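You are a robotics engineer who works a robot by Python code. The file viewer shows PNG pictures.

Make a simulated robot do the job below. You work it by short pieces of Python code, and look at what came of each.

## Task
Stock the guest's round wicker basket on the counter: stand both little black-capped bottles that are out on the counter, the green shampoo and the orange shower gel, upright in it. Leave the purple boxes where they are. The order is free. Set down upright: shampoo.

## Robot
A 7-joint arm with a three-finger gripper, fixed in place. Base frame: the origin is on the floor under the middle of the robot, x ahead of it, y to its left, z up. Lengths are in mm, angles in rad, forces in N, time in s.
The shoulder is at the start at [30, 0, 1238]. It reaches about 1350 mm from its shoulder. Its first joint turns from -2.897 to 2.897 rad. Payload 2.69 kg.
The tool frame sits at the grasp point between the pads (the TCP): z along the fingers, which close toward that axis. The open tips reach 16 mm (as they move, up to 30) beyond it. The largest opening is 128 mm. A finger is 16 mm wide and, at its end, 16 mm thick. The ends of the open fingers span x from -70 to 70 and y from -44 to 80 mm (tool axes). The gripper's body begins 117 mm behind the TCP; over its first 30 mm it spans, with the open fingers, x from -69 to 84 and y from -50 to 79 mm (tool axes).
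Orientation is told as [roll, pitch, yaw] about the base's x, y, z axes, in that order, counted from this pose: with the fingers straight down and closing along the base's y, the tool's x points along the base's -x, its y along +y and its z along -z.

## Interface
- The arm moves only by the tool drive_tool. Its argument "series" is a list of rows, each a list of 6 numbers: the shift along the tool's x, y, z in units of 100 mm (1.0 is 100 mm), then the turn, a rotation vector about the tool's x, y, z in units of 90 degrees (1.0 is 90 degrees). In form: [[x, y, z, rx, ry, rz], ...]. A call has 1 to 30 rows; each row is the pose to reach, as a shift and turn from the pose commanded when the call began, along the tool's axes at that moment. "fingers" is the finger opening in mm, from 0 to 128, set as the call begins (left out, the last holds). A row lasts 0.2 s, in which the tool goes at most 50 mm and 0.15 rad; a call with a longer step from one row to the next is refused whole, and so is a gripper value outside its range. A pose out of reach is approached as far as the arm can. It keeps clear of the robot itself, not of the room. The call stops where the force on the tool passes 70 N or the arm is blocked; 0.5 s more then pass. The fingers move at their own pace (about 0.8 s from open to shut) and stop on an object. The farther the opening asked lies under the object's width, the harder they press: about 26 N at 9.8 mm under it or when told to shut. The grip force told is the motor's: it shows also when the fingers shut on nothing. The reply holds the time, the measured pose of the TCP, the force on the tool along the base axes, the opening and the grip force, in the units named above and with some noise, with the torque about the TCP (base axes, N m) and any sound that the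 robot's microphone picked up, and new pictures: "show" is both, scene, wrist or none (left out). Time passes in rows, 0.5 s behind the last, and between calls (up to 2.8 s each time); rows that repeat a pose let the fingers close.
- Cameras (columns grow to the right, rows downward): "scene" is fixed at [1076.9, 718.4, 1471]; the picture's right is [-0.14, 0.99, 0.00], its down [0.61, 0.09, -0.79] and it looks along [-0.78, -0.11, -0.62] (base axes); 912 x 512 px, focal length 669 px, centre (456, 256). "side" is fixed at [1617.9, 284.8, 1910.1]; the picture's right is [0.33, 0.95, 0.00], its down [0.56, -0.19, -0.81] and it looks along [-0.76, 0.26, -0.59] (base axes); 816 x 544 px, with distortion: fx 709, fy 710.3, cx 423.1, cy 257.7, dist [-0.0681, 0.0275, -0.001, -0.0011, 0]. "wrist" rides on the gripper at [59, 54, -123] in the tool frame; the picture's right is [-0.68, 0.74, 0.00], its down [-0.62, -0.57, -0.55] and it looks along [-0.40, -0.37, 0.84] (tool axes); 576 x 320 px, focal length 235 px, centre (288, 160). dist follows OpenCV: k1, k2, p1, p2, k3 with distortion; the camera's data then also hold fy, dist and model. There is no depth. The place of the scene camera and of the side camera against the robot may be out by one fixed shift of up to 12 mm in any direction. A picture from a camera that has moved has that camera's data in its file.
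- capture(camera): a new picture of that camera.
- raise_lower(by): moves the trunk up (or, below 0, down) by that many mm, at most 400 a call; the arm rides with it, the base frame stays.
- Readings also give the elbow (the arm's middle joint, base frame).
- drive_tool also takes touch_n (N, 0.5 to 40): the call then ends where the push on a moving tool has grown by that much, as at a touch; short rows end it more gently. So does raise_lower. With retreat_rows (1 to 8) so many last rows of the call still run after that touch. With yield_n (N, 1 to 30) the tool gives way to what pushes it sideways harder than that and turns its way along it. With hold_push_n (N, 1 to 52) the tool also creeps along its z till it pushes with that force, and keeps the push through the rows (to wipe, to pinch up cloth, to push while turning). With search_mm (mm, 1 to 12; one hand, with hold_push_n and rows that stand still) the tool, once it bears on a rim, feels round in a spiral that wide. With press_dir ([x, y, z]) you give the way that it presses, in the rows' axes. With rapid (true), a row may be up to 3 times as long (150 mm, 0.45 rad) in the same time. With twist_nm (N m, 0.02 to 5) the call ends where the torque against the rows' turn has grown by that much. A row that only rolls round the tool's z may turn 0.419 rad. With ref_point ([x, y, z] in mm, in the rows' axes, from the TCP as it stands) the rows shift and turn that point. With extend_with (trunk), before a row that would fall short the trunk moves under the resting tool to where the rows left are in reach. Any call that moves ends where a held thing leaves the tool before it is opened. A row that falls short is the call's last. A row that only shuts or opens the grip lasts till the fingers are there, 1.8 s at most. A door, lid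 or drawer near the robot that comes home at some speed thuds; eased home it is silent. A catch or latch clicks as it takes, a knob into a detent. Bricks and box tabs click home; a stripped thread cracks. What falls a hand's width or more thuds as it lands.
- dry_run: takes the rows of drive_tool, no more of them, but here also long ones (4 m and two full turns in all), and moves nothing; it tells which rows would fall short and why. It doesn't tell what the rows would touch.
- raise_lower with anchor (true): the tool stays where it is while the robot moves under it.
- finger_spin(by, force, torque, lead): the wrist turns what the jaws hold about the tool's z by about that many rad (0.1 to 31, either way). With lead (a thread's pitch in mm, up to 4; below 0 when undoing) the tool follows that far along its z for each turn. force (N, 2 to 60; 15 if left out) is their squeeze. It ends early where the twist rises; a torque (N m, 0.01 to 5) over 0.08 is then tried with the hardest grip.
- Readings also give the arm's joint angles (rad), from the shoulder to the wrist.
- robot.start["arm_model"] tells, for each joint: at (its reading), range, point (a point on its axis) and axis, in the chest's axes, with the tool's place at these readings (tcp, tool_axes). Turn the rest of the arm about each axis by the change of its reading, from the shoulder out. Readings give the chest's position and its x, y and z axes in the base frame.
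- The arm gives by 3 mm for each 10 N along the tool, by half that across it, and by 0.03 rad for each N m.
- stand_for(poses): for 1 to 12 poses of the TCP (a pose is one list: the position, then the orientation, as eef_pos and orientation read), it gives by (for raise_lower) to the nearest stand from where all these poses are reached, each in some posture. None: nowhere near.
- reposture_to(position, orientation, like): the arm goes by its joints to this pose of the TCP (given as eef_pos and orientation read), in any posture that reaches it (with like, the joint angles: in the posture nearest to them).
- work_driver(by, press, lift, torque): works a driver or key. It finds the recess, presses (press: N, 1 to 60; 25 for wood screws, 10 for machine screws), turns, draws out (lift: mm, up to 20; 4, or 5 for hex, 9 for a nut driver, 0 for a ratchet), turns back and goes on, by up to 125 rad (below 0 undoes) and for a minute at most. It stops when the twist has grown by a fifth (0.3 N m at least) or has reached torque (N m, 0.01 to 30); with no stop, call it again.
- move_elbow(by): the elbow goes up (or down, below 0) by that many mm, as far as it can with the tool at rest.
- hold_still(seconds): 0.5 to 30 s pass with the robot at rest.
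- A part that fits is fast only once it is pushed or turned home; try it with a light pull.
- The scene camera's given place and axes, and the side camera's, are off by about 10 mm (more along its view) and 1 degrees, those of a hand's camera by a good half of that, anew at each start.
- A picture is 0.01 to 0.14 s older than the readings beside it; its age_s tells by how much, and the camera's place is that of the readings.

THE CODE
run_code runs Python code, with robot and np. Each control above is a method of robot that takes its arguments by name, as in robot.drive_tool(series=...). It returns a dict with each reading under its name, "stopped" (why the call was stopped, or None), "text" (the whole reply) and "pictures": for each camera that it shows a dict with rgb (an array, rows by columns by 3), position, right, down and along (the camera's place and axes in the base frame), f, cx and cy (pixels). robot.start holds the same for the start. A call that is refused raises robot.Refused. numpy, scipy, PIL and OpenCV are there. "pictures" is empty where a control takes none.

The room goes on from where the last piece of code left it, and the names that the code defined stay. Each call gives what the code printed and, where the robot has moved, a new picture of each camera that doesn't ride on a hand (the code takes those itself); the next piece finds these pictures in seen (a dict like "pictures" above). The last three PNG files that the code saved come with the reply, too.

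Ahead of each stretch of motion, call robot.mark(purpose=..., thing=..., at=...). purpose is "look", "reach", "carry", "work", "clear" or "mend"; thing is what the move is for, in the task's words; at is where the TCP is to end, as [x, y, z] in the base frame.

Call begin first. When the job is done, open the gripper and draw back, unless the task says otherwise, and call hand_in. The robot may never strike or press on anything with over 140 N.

Request:
begin()

```text
The code runs in /workdir/runs/start0.
time: 0.0
eef_pos: [626.4, 421.1, 1140.2]
orientation: [0.0, 0.001, 0.0]
wrist_force: [-1.5, 0.1, -0.2]
wrist_torque: [-0.01, 0.01, -0.01]
gripper_width: 127.9
grasp_force: 0.1
joint angles: [-0.613, 0.384, 0.223, 1.616, 0.0, 0.918, 0.613]
elbow: [272.0, 170.3, 1693.3]
trunk travel left (down, up): [-185.0, 165.0]
chest position: [-1.1, 0.9, 1238.7]
chest axes: [[1.0, 0.0, -0.0001], [0.0, 1.0, -0.0001], [0.0001, 0.0001, 1.0]]
at 0 s; pictures: scene, side
```

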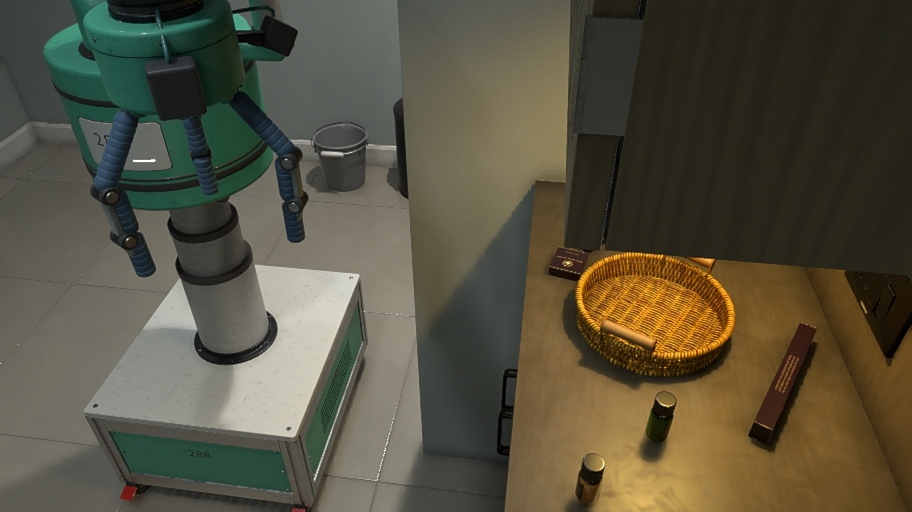

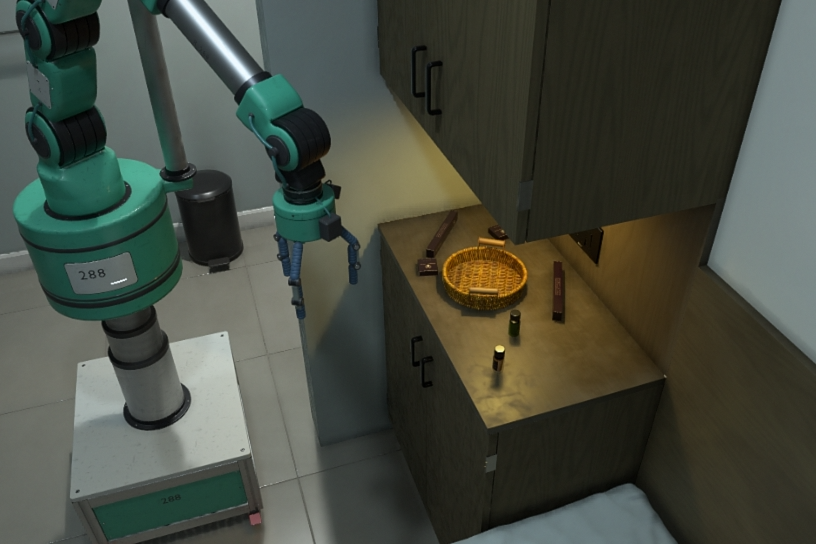

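```python
from PIL import Image
import cv2
s=robot.start
print({k:v for k,v in s.items() if k not in('pictures',)})
for k,p in s['pictures'].items():
    print(k,{a:b for a,b in p.items() if a!='rgb'})
def up(p,box,sc,name):
    im=Image.fromarray(p['rgb']).crop(box); im=im.resize((im.width*sc,im.height*sc),Image.BICUBIC); im.save(name)
P=s['pictures']
up(P['scene'],(520,220,840,512),4,'a.png')
up(P['side'],(370,190,680,440),4,'b.png')
w=robot.capture(camera='wrist')
print(w.keys())
W=w['pictures']['wrist'];print({a:b for a,b in W.items() if a!='rgb'})
up(W,(0,0,576,320),2,'c.png')
```

```text
{'stopped': None, 'text': 'time: 0.0\neef_pos: [626.4, 421.1, 1140.2]\norientation: [0.0, 0.001, 0.0]\nwrist_force: [-1.5, 0.1, -0.2]\nwrist_torque: [-0.01, 0.01, -0.01]\ngripper_width: 127.9\ngrasp_force: 0.1\njoint angles: [-0.613, 0.384, 0.223, 1.616, 0.0, 0.918, 0.613]\nelbow: [272.0, 170.3, 1693.3]\ntrunk travel left (down, up): [-185.0, 165.0]\nchest position: [-1.1, 0.9, 1238.7]\nchest axes: [[1.0, 0.0, -0.0001], [0.0, 1.0, -0.0001], [0.0001, 0.0001, 1.0]]', 'time': 0.0, 'eef_pos': [626.4, 421.1, 1140.2], 'orientation': [0.0, 0.001, 0.0], 'wrist_force': [-1.5, 0.1, -0.2], 'wrist_torque': [-0.01, 0.01, -0.01], 'gripper_width': 127.9, 'grasp_force': 0.1, 'joint angles': [-0.613, 0.384, 0.223, 1.616, 0.0, 0.918, 0.613], 'elbow': [272.0, 170.3, 1693.3], 'trunk travel left (down, up)': [-185.0, 165.0], 'chest position': [-1.1, 0.9, 1238.7], 'chest axes': [[1.0, 0.0, -0.0001], [0.0, 1.0, -0.0001], [0.0001, 0.0001, 1.0]], 'arm_model': {'at': [-0.61348, 0.38397, 0.22393, 1.616, 0.0, 0.91752, 0.61331], 'range': [[-2.86234, 2.86234], [-1.46608, 2.05949], [-0.45379, 1.65806], [0.03491, 2.56563], [-2.86234, 2.86234], [-2.00713, 2.00713], [-3.00197, 3.00197]], 'point': [[29.9, -0.1, -177.7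], [29.9, -0.1, 0.3], [114.3, 59.3, 255.8], [273.2, 171.2, 456.3], [401.3, 261.4, 393.1], [626.0, 419.5, 182.9], [626.0, 419.5, 112.9]], 'axis': [[0.0001, 0.0001, -1.0], [-0.5757, 0.8177, 0.0], [-0.5757, 0.8177, 0.0], [-0.5757, 0.8177, 0.0], [0.6494, 0.4572, -0.6077], [-0.5757, 0.8177, 0.0], [0.0001, 0.0001, -1.0]], 'slides': [False, False, False, False, False, False, False], 'tcp': [626.0, 419.6, -97.1], 'tool_axes': [[-1.0, -0.0001, -0.0001], [-0.0001, 1.0, 0.0001], [0.0001, 0.0001, -1.0]]}}
scene {'position': array([1076.9,  718.4, 1471. ]), 'right': array([-0.1441,  0.9896,  0.    ]), 'down': array([ 0.6118,  0.0891, -0.786 ]), 'along': array([-0.7778, -0.1133, -0.6182]), 'f': 668.9, 'cx': 456.0, 'cy': 256.0, 'age_s': 0.11}
wrist {'position': array([ 567.1,  473.2, 1264.5]), 'right': array([0.6755, 0.7373, 0.001 ]), 'down': array([ 0.6166, -0.5657,  0.5475]), 'along': array([ 0.4043, -0.3693, -0.8368]), 'f': 234.9, 'cx': 288.0, 'cy': 160.0, 'age_s': 0.028}
side {'position': array([1617.9,  284.8, 1910.1]), 'right': array([0.3261, 0.9453, 0.    ]), 'down': array([ 0.5566, -0.192 , -0.8083]), 'along': array([-0.7641,  0.2635, -0.5888]), 'f': 709.0, 'cx': 423.1, 'cy': 257.7, 'fy': 710.3, 'dist': array([-0.0681,  0.0275, -0.001 , -0.0011,  0.    ]), 'model': 'radial', 'age_s': 0.045}
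dict_keys(['stopped', 'text', 'taken', 'pictures'])
{'position': array([ 567.1,  473.2, 1264.5]), 'right': array([0.6755, 0.7373, 0.001 ]), 'down': array([ 0.6166, -0.5657,  0.5475]), 'along': array([ 0.4043, -0.3693, -0.8368]), 'f': 234.9, 'cx': 288.0, 'cy': 160.0, 'age_s': 0.028}
at 0 s; pictures: a.png, b.png, c.png
```

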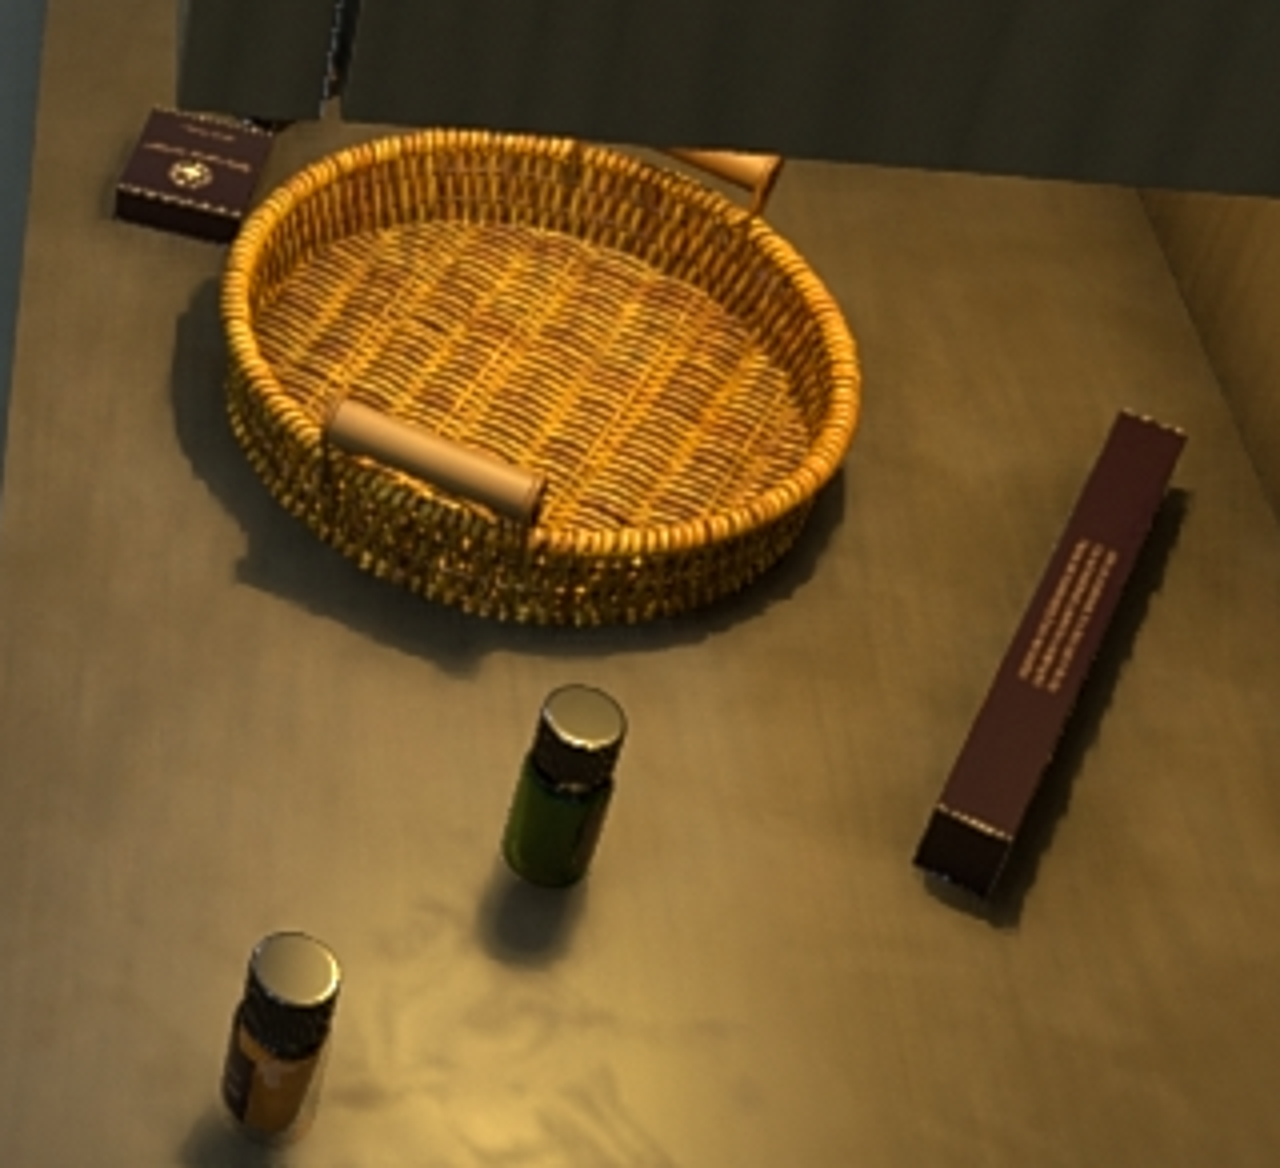

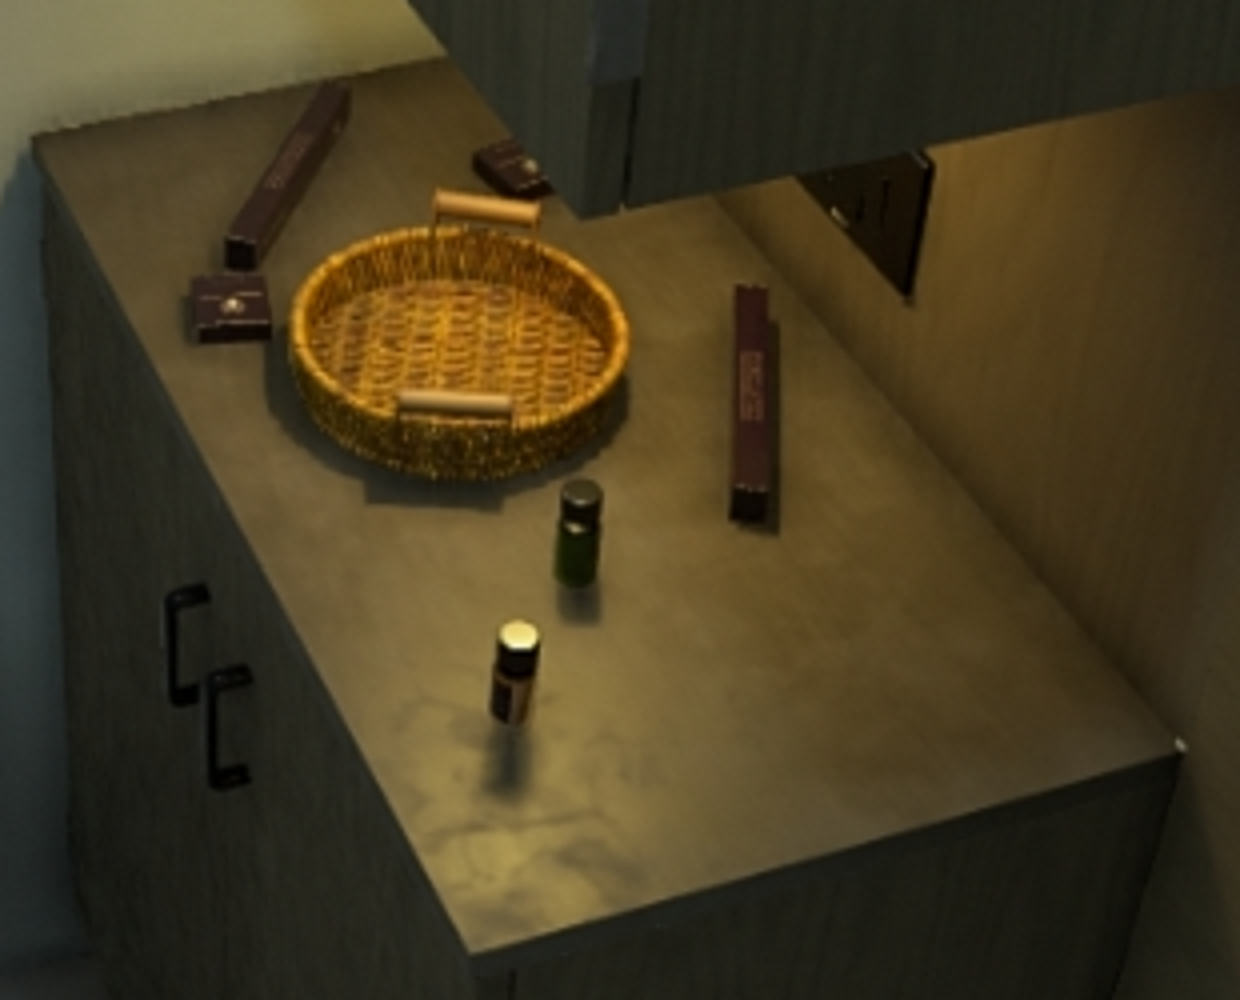

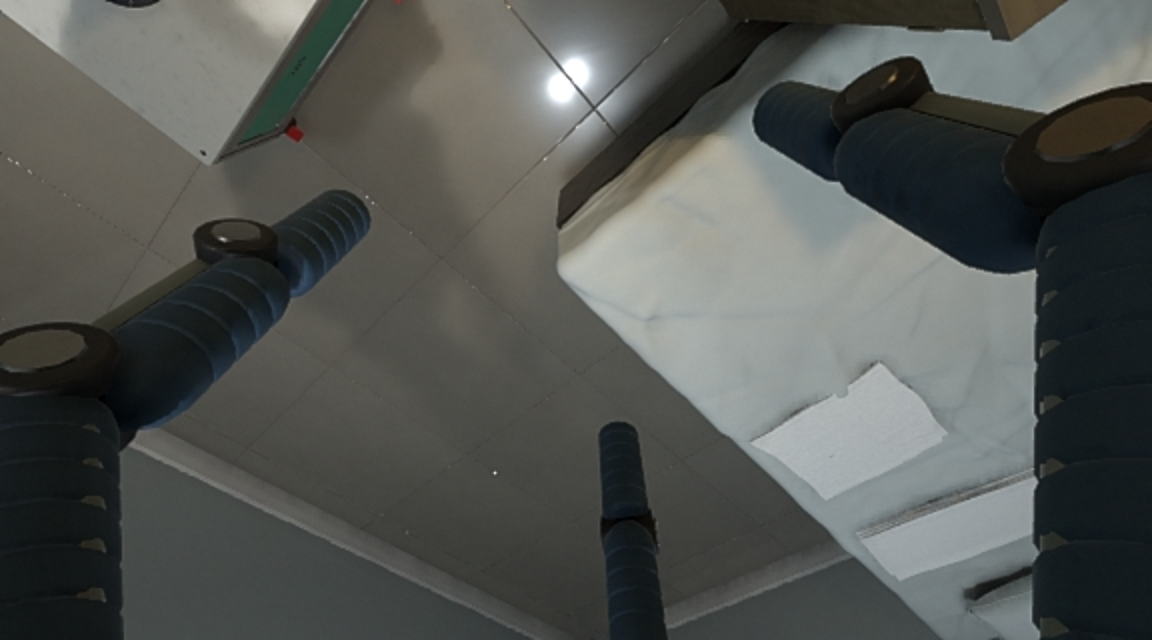

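```python
def ray(p,u,v):
    fx=p['f'];fy=p.get('fy',fx)
    if 'dist' in p:
        K=np.array([[fx,0,p['cx']],[0,fy,p['cy']],[0,0,1.]])
        x,y=cv2.undistortPoints(np.array([[[u,v]]],float),K,np.array(p['dist']))[0,0]
    else: x,y=(u-p['cx'])/fx,(v-p['cy'])/fy
    d=x*np.array(p['right'])+y*np.array(p['down'])+np.array(p['along'])
    return np.array(p['position'],float),d/np.linalg.norm(d)
def proj(p,X):
    d=np.atleast_2d(X)-p['position']
    z=d@p['along'];x=d@p['right']/z;y=d@p['down']/z
    if 'dist' in p:
        k1,k2,p1,p2,k3=p['dist'];r=x*x+y*y;f=1+k1*r+k2*r*r
        x,y=x*f+2*p1*x*y+p2*(r+2*x*x),y*f+p1*(r+2*y*y)+2*p2*x*y
    return np.c_[p['f']*x+p['cx'],p.get('fy',p['f'])*y+p['cy']]
def tri(rs):
    A=np.zeros((3,3));b=np.zeros(3)
    for o,d in rs:
        M=np.eye(3)-np.outer(d,d);A+=M;b+=M@o
    X=np.linalg.solve(A,b)
    return X.round(1),[round(np.linalg.norm(np.cross(X-o,d)),1) for o,d in rs]
def atz(p,u,v,z):
    o,d=ray(p,u,v);return (o+d*(z-o[2])/d[2]).round(1)
A=lambda x,y:(520+x/4,220+y/4)
B=lambda x,y:(370+x/4,190+y/4)
pts={'green top':(A(584,716),B(581,493)),'orange top':(A(295,968),B(518,635)),
'near handle L':(A(335,422),B(399,403)),'near handle R':(A(538,500),B(512,407)),
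'far handle R':(A(775,172),B(540,215)),
'box near TL':(A(938,806),B(734,487)),'box near TR':(A(1012,838),B(768,488)),'box far TL':(A(1120,410),B(737,286)),'box far TR':(A(1187,433),B(767,287)),
'box near BL':(A(915,866),B(731,518)),
'sq box near TL':(A(118,186),B(196,325)),
'counter far corner':((535,181),B(33,137)),
'cab corner':((565,247),B(582,219)),
'cab door joint':((604,250),B(624,208)),
}
for k,(a,b) in pts.items(): print(k,tri([ray(P['scene'],*a),ray(P['side'],*b)]))
up(P['scene'],(40,0,340,300),4,'a.png')
up(P['side'],(220,60,400,330),4,'b.png')
up(P['side'],(360,0,816,300),3,'c.png')
```

```text
green top (array([527.5, 886.8, 854.5]), [np.float64(5.4), np.float64(5.4)])
orange top (array([637.9, 798.3, 869.9]), [np.float64(6.0), np.float64(6.0)])
near handle L (array([411.2, 819.7, 851. ]), [np.float64(3.3), np.float64(3.3)])
near handle R (array([433.9, 884. , 847.7]), [np.float64(4.0), np.float64(4.0)])
far handle R (array([230.8, 993.5, 831.1]), [np.float64(0.9), np.float64(0.9)])
box near TL (array([515.2, 997.2, 818.3]), [np.float64(6.5), np.float64(6.5)])
box near TR (array([ 527.8, 1013.7,  823. ]), [np.float64(7.3), np.float64(7.3)])
box far TL (array([ 270. , 1129.2,  764.9]), [np.float64(3.2), np.float64(3.2)])
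box far TR (array([ 256.6, 1162.6,  745.7]), [np.float64(4.1), np.float64(4.1)])
box near BL (array([530.2, 989.6, 808.3]), [np.float64(7.3), np.float64(7.3)])
sq box near TL (array([249.6, 746.1, 812.5]), [np.float64(2.5), np.float64(2.5)])
counter far corner (array([ -4.8, 710.5, 807.5]), [np.float64(0.5), np.float64(0.5)])
cab corner (array([ 773.1,  736. , 1245.1]), [np.float64(1.7), np.float64(1.7)])
cab door joint (array([ 767.1,  758.2, 1241.3]), [np.float64(2.0), np.float64(2.0)])
at 0 s; pictures: a.png, b.png, c.png
```

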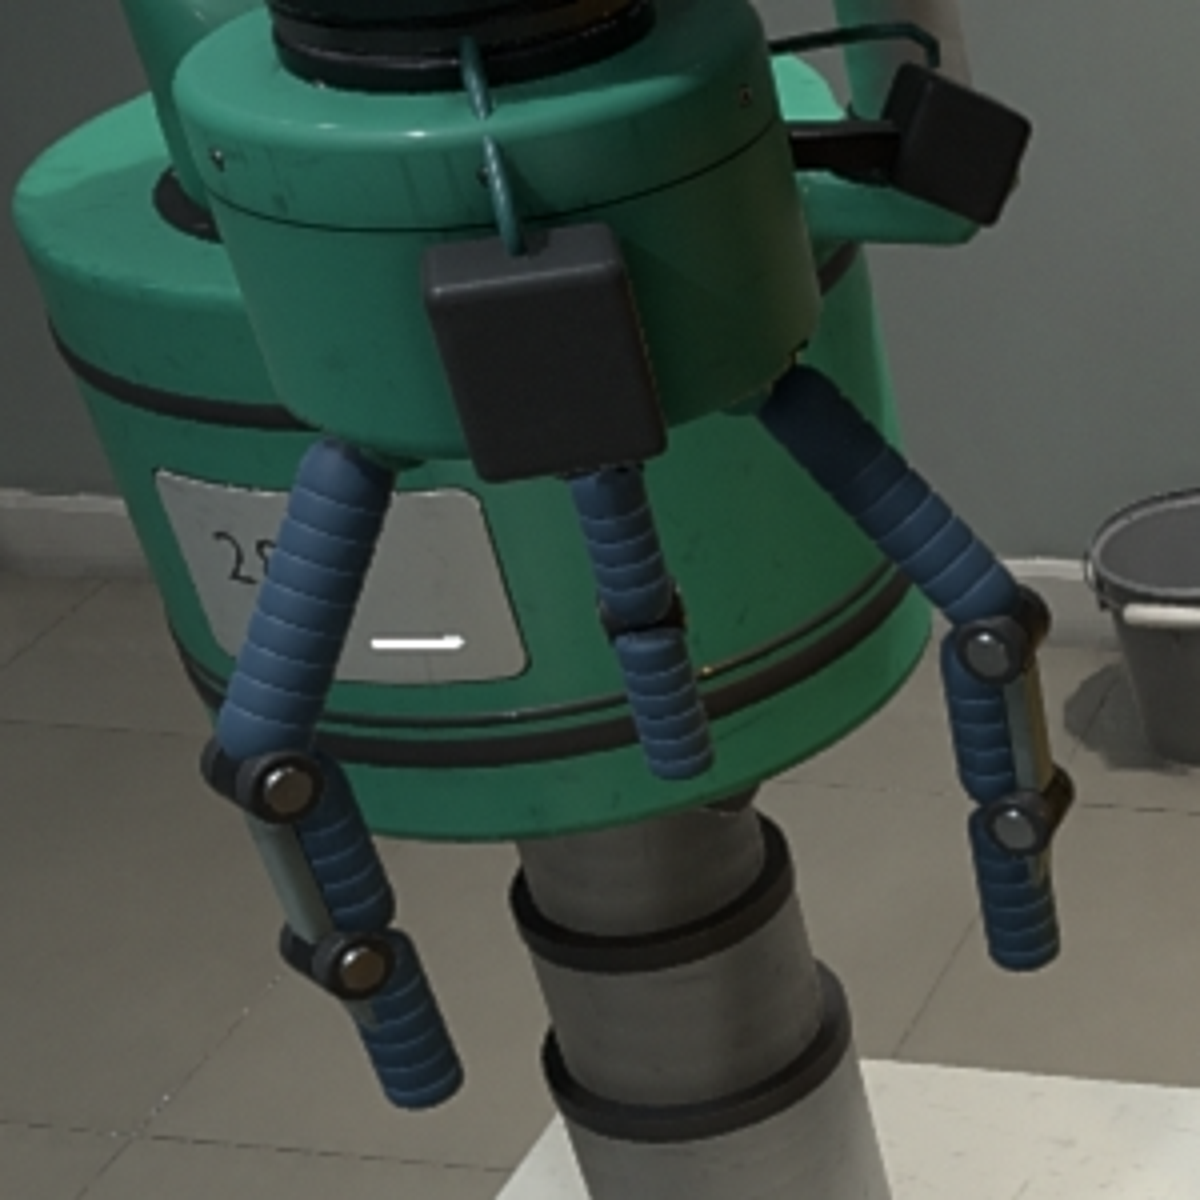

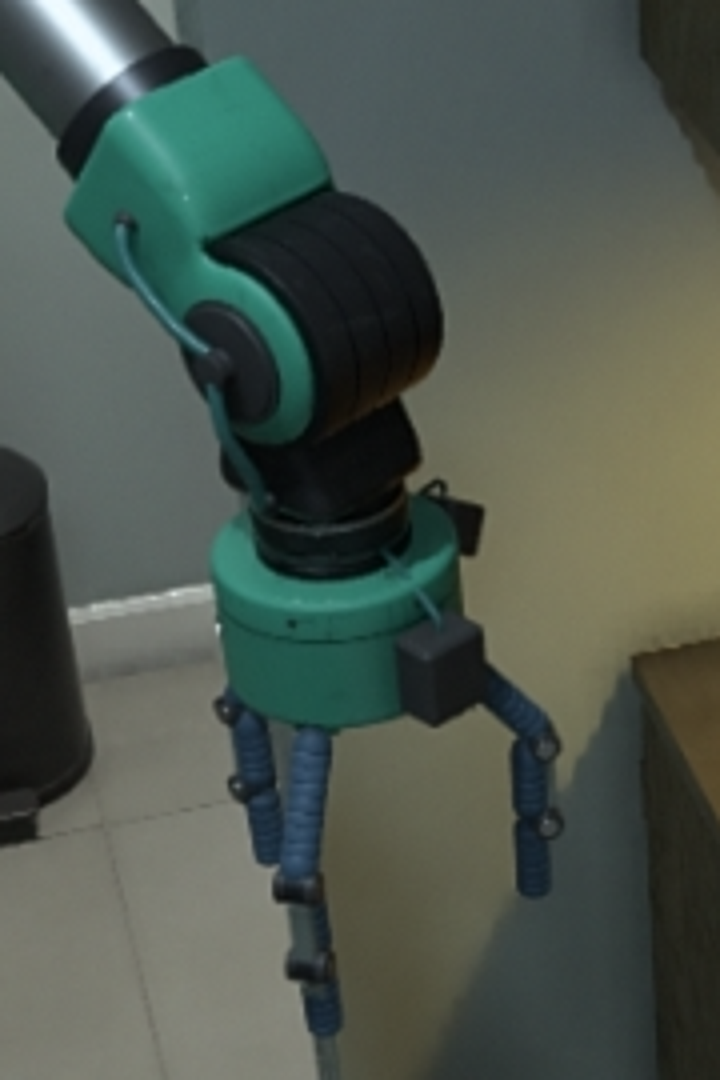

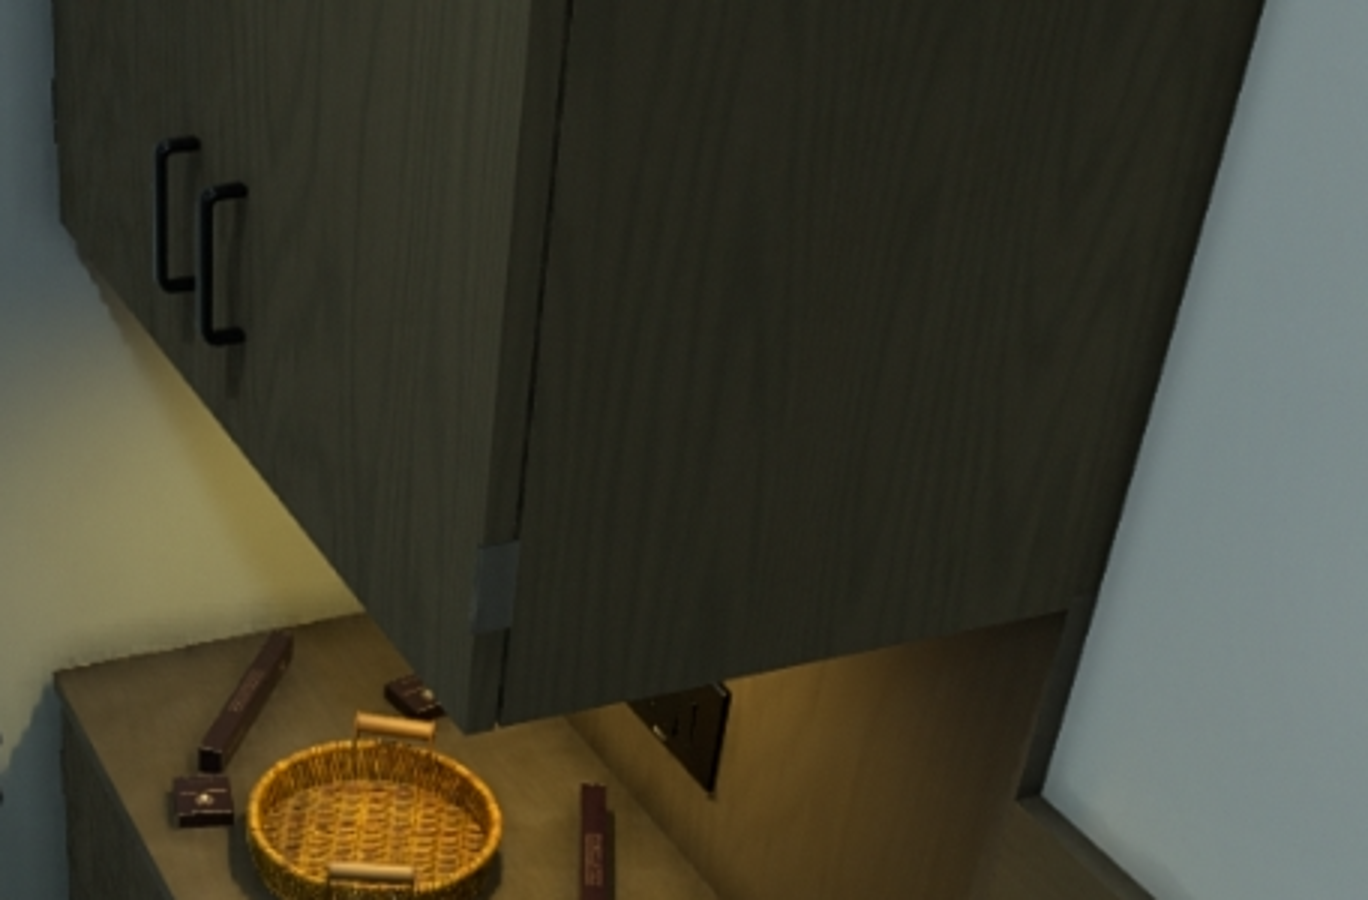

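```python
tips=np.array([[626.4,493.1,1124.2],[564,385.1,1124.2],[688.8,385.1,1124.2]])
print((proj(P['scene'],tips)-[40,0])*4)
print((proj(P['side'],tips)-[220,60])*4)
def avg(cam,n=6):
    ps=[robot.capture(camera=cam)['pictures'][cam] for _ in range(n)]
    p=dict(ps[-1]);p['rgb']=np.mean([q['rgb'].astype(float) for q in ps],0).round().astype(np.uint8);return p
S0=avg('scene');D0=avg('side')
def upg(p,box,sc,name,g=0.6):
    q=dict(p);q['rgb']=(255*(p['rgb']/255.)**g).astype(np.uint8);up(q,box,sc,name)
upg(S0,(0,0,912,512),2,'a.png')
upg(D0,(0,0,816,544),2,'b.png')
```

```text
[[ 947.68781231  919.27558034]
 [ 612.29564642  732.62330784]
 [ 341.17582391 1050.31169985]]
[[ 531.38113382  887.36256348]
 [ 268.21615617  855.05224934]
 [ 321.05988979 1024.38260777]]
at 0 s; pictures: a.png, b.png
```

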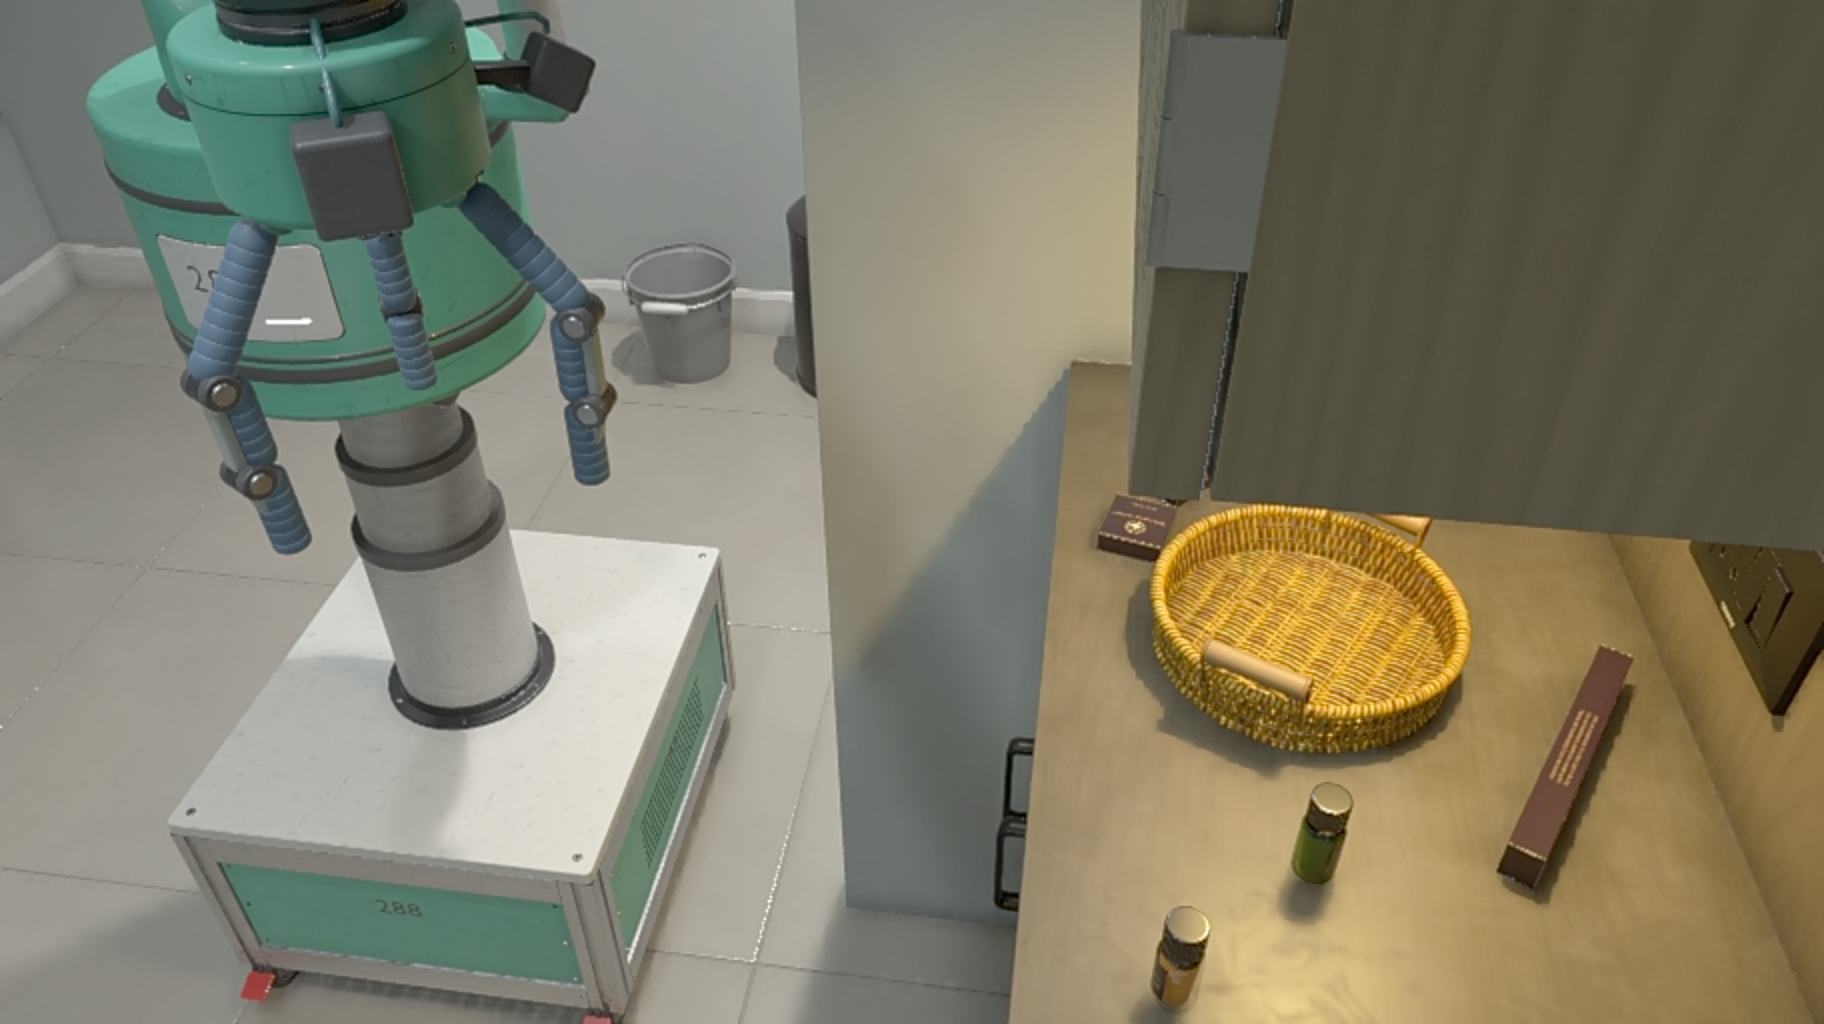

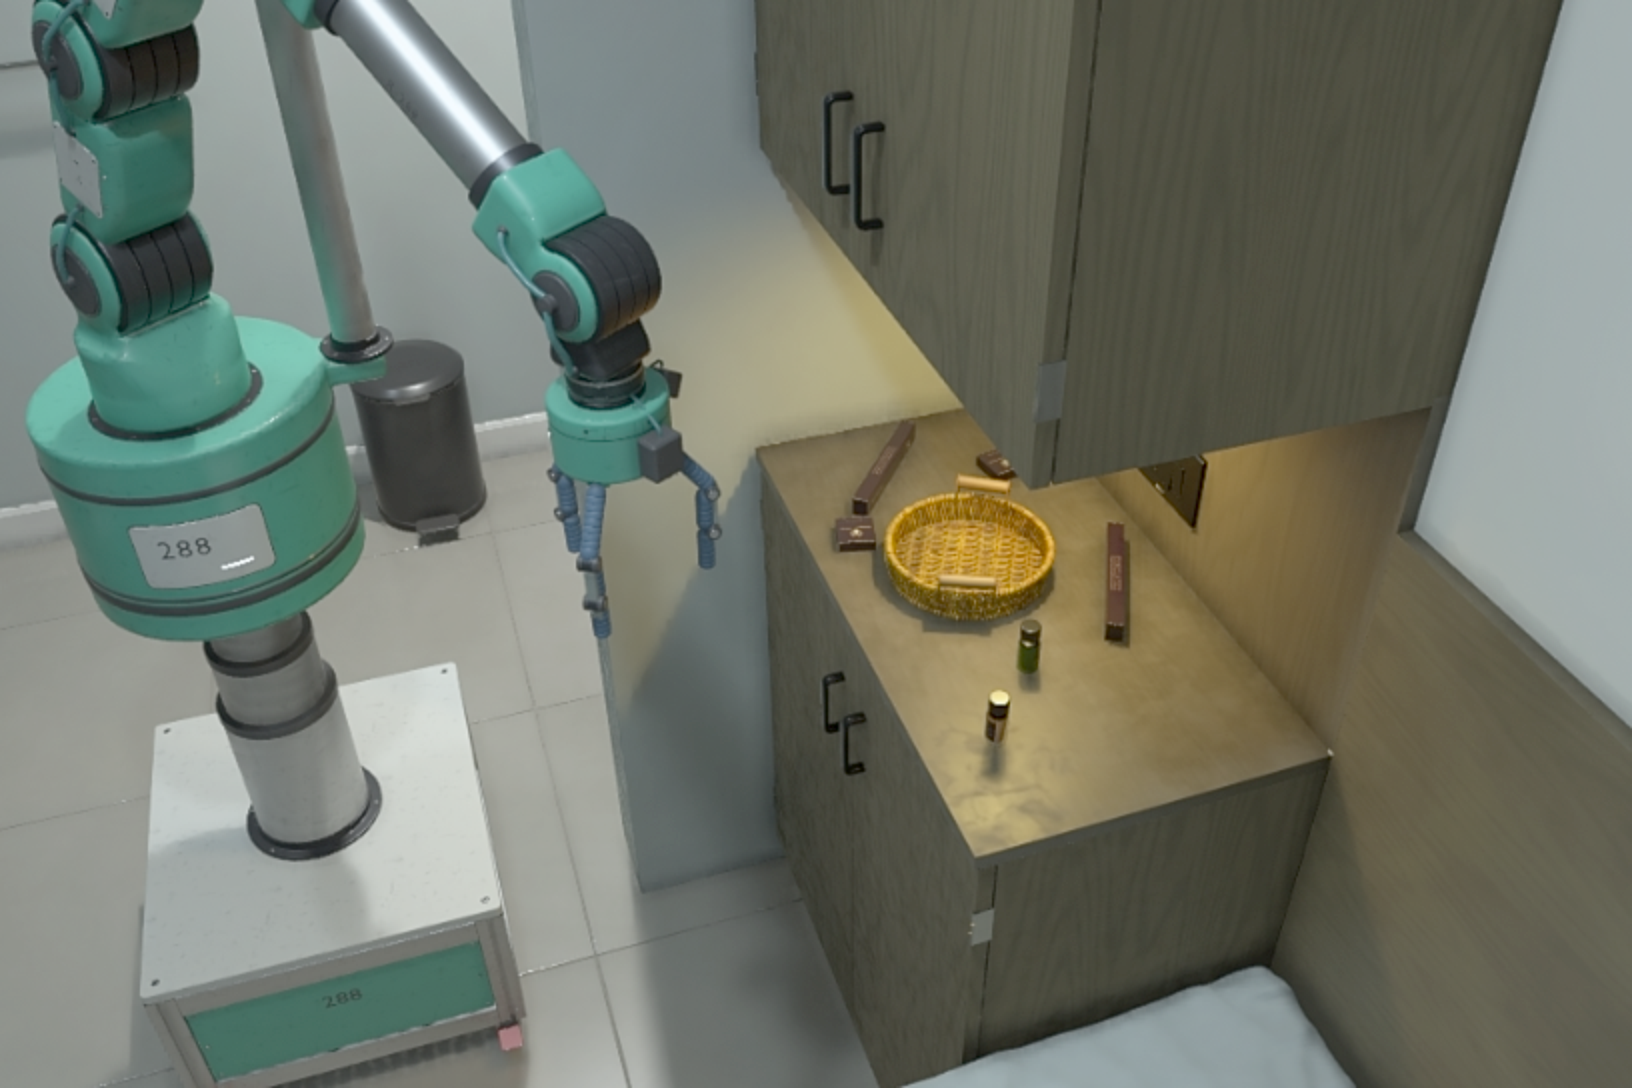

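```python
from scipy.optimize import least_squares
from scipy.spatial.transform import Rotation as Rot
def adj(p,r,t):
    q=dict(p);R=Rot.from_rotvec(r).as_matrix()
    for k in('right','down','along'):q[k]=R@np.array(p[k])
    q['position']=np.array(p['position'])+t;return q
H=lambda x,y:(x/2,y/2)
free={'nhL':pts['near handle L'],'nhR':pts['near handle R'],'fhR':pts['far handle R'],'bTL':pts['box near TL'],'bTR':pts['box near TR'],'fTL':pts['box far TL'],'fTR':pts['box far TR'],
'bBL':pts['box near BL'],'sq':pts['sq box near TL'],'cc':(H(1071,363),B(33,138)),'cab':(H(1135,496),B(582,219)),'g':pts['green top'],'o':pts['orange top'],
'tile':(H(753,961),H(596,955)),'wall':(H(847,906),H(643,891)),'s1':(H(191,812),H(155,983)),'s2':(H(577,857),H(485,900)),'s3':(H(702,555),H(444,671)),
'hingeTR':(H(1285,41),(360+519/3,541/3)),'hingeBR':(H(1249,271),(360+513/3,627/3)),'logo':(A(190,173),B(233,305))}
names=list(free)
X0=np.array([tri([ray(S0,*free[k][0]),ray(D0,*free[k][1])])[0] for k in names])
tS=np.array([[1024,950],[682,762],[425,1085]])/4+[40,0];tD=np.array([[534,888],[268,857],[324,1026]])/4+[220,60]
def atz_(p,uv,z):
    o,d=ray(p,*uv);return (o+d*(z-o[2])/d[2])
def unpack(v):
    S=adj(S0,v[0:3]/1000,v[3:6]+v[12:15]);D=adj(D0,v[6:9]/1000,v[9:12]+v[12:15]);return S,D,dict(zip(names,v[15:].reshape(-1,3)))
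def res(v):
    S,D,X=unpack(v);r=[v[0:3]/12,v[6:9]/12,v[3:6]/8,v[9:12]/8,v[12:15]/5]
    for k in names: r+= [(proj(S,X[k])[0]-free[k][0])/.7,(proj(D,X[k])[0]-free[k][1])/.7]
    r+=[(proj(S,tips)-tS).ravel()/1.5,(proj(D,tips)-tD).ravel()/1]
    s4=atz_(D,H(167,731),X['s1'][2])
    r.append(np.array([X['tile'][2],X['wall'][2],X['s1'][2]-X['s2'][2],X['s3'][2]-X['s2'][2],X['s1'][0]-X['s2'][0],X['s1'][1]+X['s2'][1],X['s3'][1]-X['s2'][1],(s4[0]-X['s3'][0])/3,(s4[1]-X['s1'][1])/2,
      X['g'][2]-X['o'][2],X['bTL'][2]-X['fTL'][2],X['bTR'][2]-X['fTR'][2],X['bTL'][2]-X['bTR'][2],X['bBL'][2]-X['cc'][2],X['nhL'][2]-X['nhR'][2],X['nhR'][2]-X['fhR'][2]])/1)
    return np.concatenate(r)
o=least_squares(res,np.r_[np.zeros(15),X0.ravel()],diff_step=None,x_scale=1)
S,D,X=unpack(o.x);print(o.cost,o.x[:15].round(1));print(o.fun.round(1))
for k in X:print(k,X[k].round(1))
zc=X['cc'][2]
print('counter',atz(D,*H(976,857),zc),atz(D,*H(1330,753),zc),atz(S,*H(1010,1020),zc))
zb=X['cab'][2]
print('cab',atz(D,360+62/3,222/3,zb),atz(D,360+1065/3,612/3,zb))
```

```text
5.002646871443351 [ -3.9   0.1  -3.   -0.5 -12.3   3.1  -1.5  -1.   -2.8   2.1   1.3   2.7
   0.7  -4.3   2.3]
[-0.3  0.  -0.3 -0.1 -0.1 -0.2 -0.1 -1.5  0.4  0.3  0.2  0.3  0.1 -0.9
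  0.5 -0.1  0.1  0.2 -0.4  0.   0.1 -0.1 -0.1  0.1  0.3 -0.4 -0.4 -0.
  0.   0.  -0.1 -0.1 -0.2  0.4  0.3  0.2  0.3 -0.5 -0.4 -0.1  0.1  0.2
 -0.3  0.1 -0.3  0.1  0.7  0.  -0.   0.   0.  -0.2  0.   0.3 -0.3  0.
 -0.1  0.1  0.4 -0.1  0.   0.2 -0.2  0.1  0.  -0.1  0.1  0.3  0.5 -0.6
 -0.5  0.2 -0.6  0.1  0.9 -0.2 -0.3  0.1  0.3  0.1  0.1 -0.1 -0.   0.
  0.  -0.1 -0.   0.  -0.  -0.1  0.1 -0.   0.   0.  -0.2  0.  -0.1  0.
  0.2 -0.1 -0.  -0.2  0.2 -0.1  0.  -0.4 -0.   0.5 -0.2 -0.1 -0.3  0.
  0.1 -0.   0.  -0.  -0.   0.   0.  -0.3 -0.  -0.   0.   0.   0.1 -0.1
 -0. ]
nhL [466.8 795.2 903.2]
nhR [492.  853.8 903.2]
fhR [322.9 947.7 903.3]
bTL [564.1 961.6 871. ]
bTR [572.3 979.5 871. ]
fTL [ 392.2 1052.5  871. ]
fTR [ 400.  1070.9  871. ]
bBL [568.9 959.9 850.6]
sq [306.  727.7 859.6]
cc [ 59.  695.7 850.5]
cab [ 806.5  718.8 1272.8]
g [575.1 858.2 905.1]
o [666.4 779.2 905.2]
tile [146.4 363.    0. ]
wall [4.800e+01 4.645e+02 1.000e-01]
s1 [ 247.3 -220.6  313.8]
s2 [247.3 220.5 313.9]
s3 [-255.4  220.5  313.9]
hingeTR [ 809.7  736.3 1387.9]
hingeBR [ 812.4  736.5 1339.8]
logo [302.3 753.2 865.7]
counter [810.2 694.9 850.5] [ 807.7 1098.5  850.5] [697.3 695.8 850.5]
cab [  55.   718.7 1272.8] [ 809.1 1099.8 1272.8]
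at 0 s; pictures: none, as the robot has not moved
```

```python
rimS=[A(*p) for p in [(236,290),(262,218),(340,160),(450,140),(570,152),(680,185),(780,250),(835,330),(846,400),(815,470),(740,520),(640,542),(560,540),(290,415),(250,355)]]
rimD=[B(*p) for p in [(298,325),(315,275),(370,242),(420,234),(560,255),(605,290),(622,335),(605,378),(550,412),(370,412),(320,378)]]
def rr(v):
    return [np.linalg.norm(atz_(p,uv,v[2])[:2]-v[:2])-v[3] for p,L in((S,rimS),(D,rimD)) for uv in L]
ob=least_squares(rr,[400,870,885,95]);print(ob.x.round(1),ob.fun.round(1))
bc=ob.x
def circ(c,z,r,n=60):
    t=np.linspace(0,2*np.pi,n);return np.c_[c[0]+r*np.cos(t),c[1]+r*np.sin(t),np.full(n,z)]
def over(p,box,sc,name,curves,g=0.7):
    im=Image.fromarray((255*(p['rgb']/255.)**g).astype(np.uint8)).crop(box); im=np.array(im.resize((im.width*sc,im.height*sc),Image.BICUBIC))
    for c in curves:
        uv=(proj(p,c)-box[:2])*sc
        for q in uv: cv2.circle(im,tuple(int(round(a)) for a in q),1,(0,255,255),-1)
    Image.fromarray(im).save(name)
G=X['g'];O=X['o']
def bot(c,z0=850.5): return [circ(c,z0+54.6,9.5,30),circ(c,z0+1,10.5,30),circ(c,z0+41,9.5,30)]
cs=[circ(bc,bc[2],bc[3]),circ(bc,855,bc[3]-9)]+bot(G)+bot(O)
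over(S,(560,380,700,512),8,'a.png',cs)
over(S,(560,240,750,390),6,'b.png',cs)
over(D,(430,230,550,380),7,'c.png',cs)
```

```text
[391.6 864.6 886.   97.8] [-0.5 -0.1  1.  -0.4 -1.9  0.   0.4 -0.6 -0.3  0.4  0.7  1.1  1.  -0.1
 -0.5 -1.6  1.2  1.4 -1.5  1.5  1.  -0.1 -1.  -3.1  1.7  0.5]
at 0 s; pictures: a.png, b.png, c.png
```

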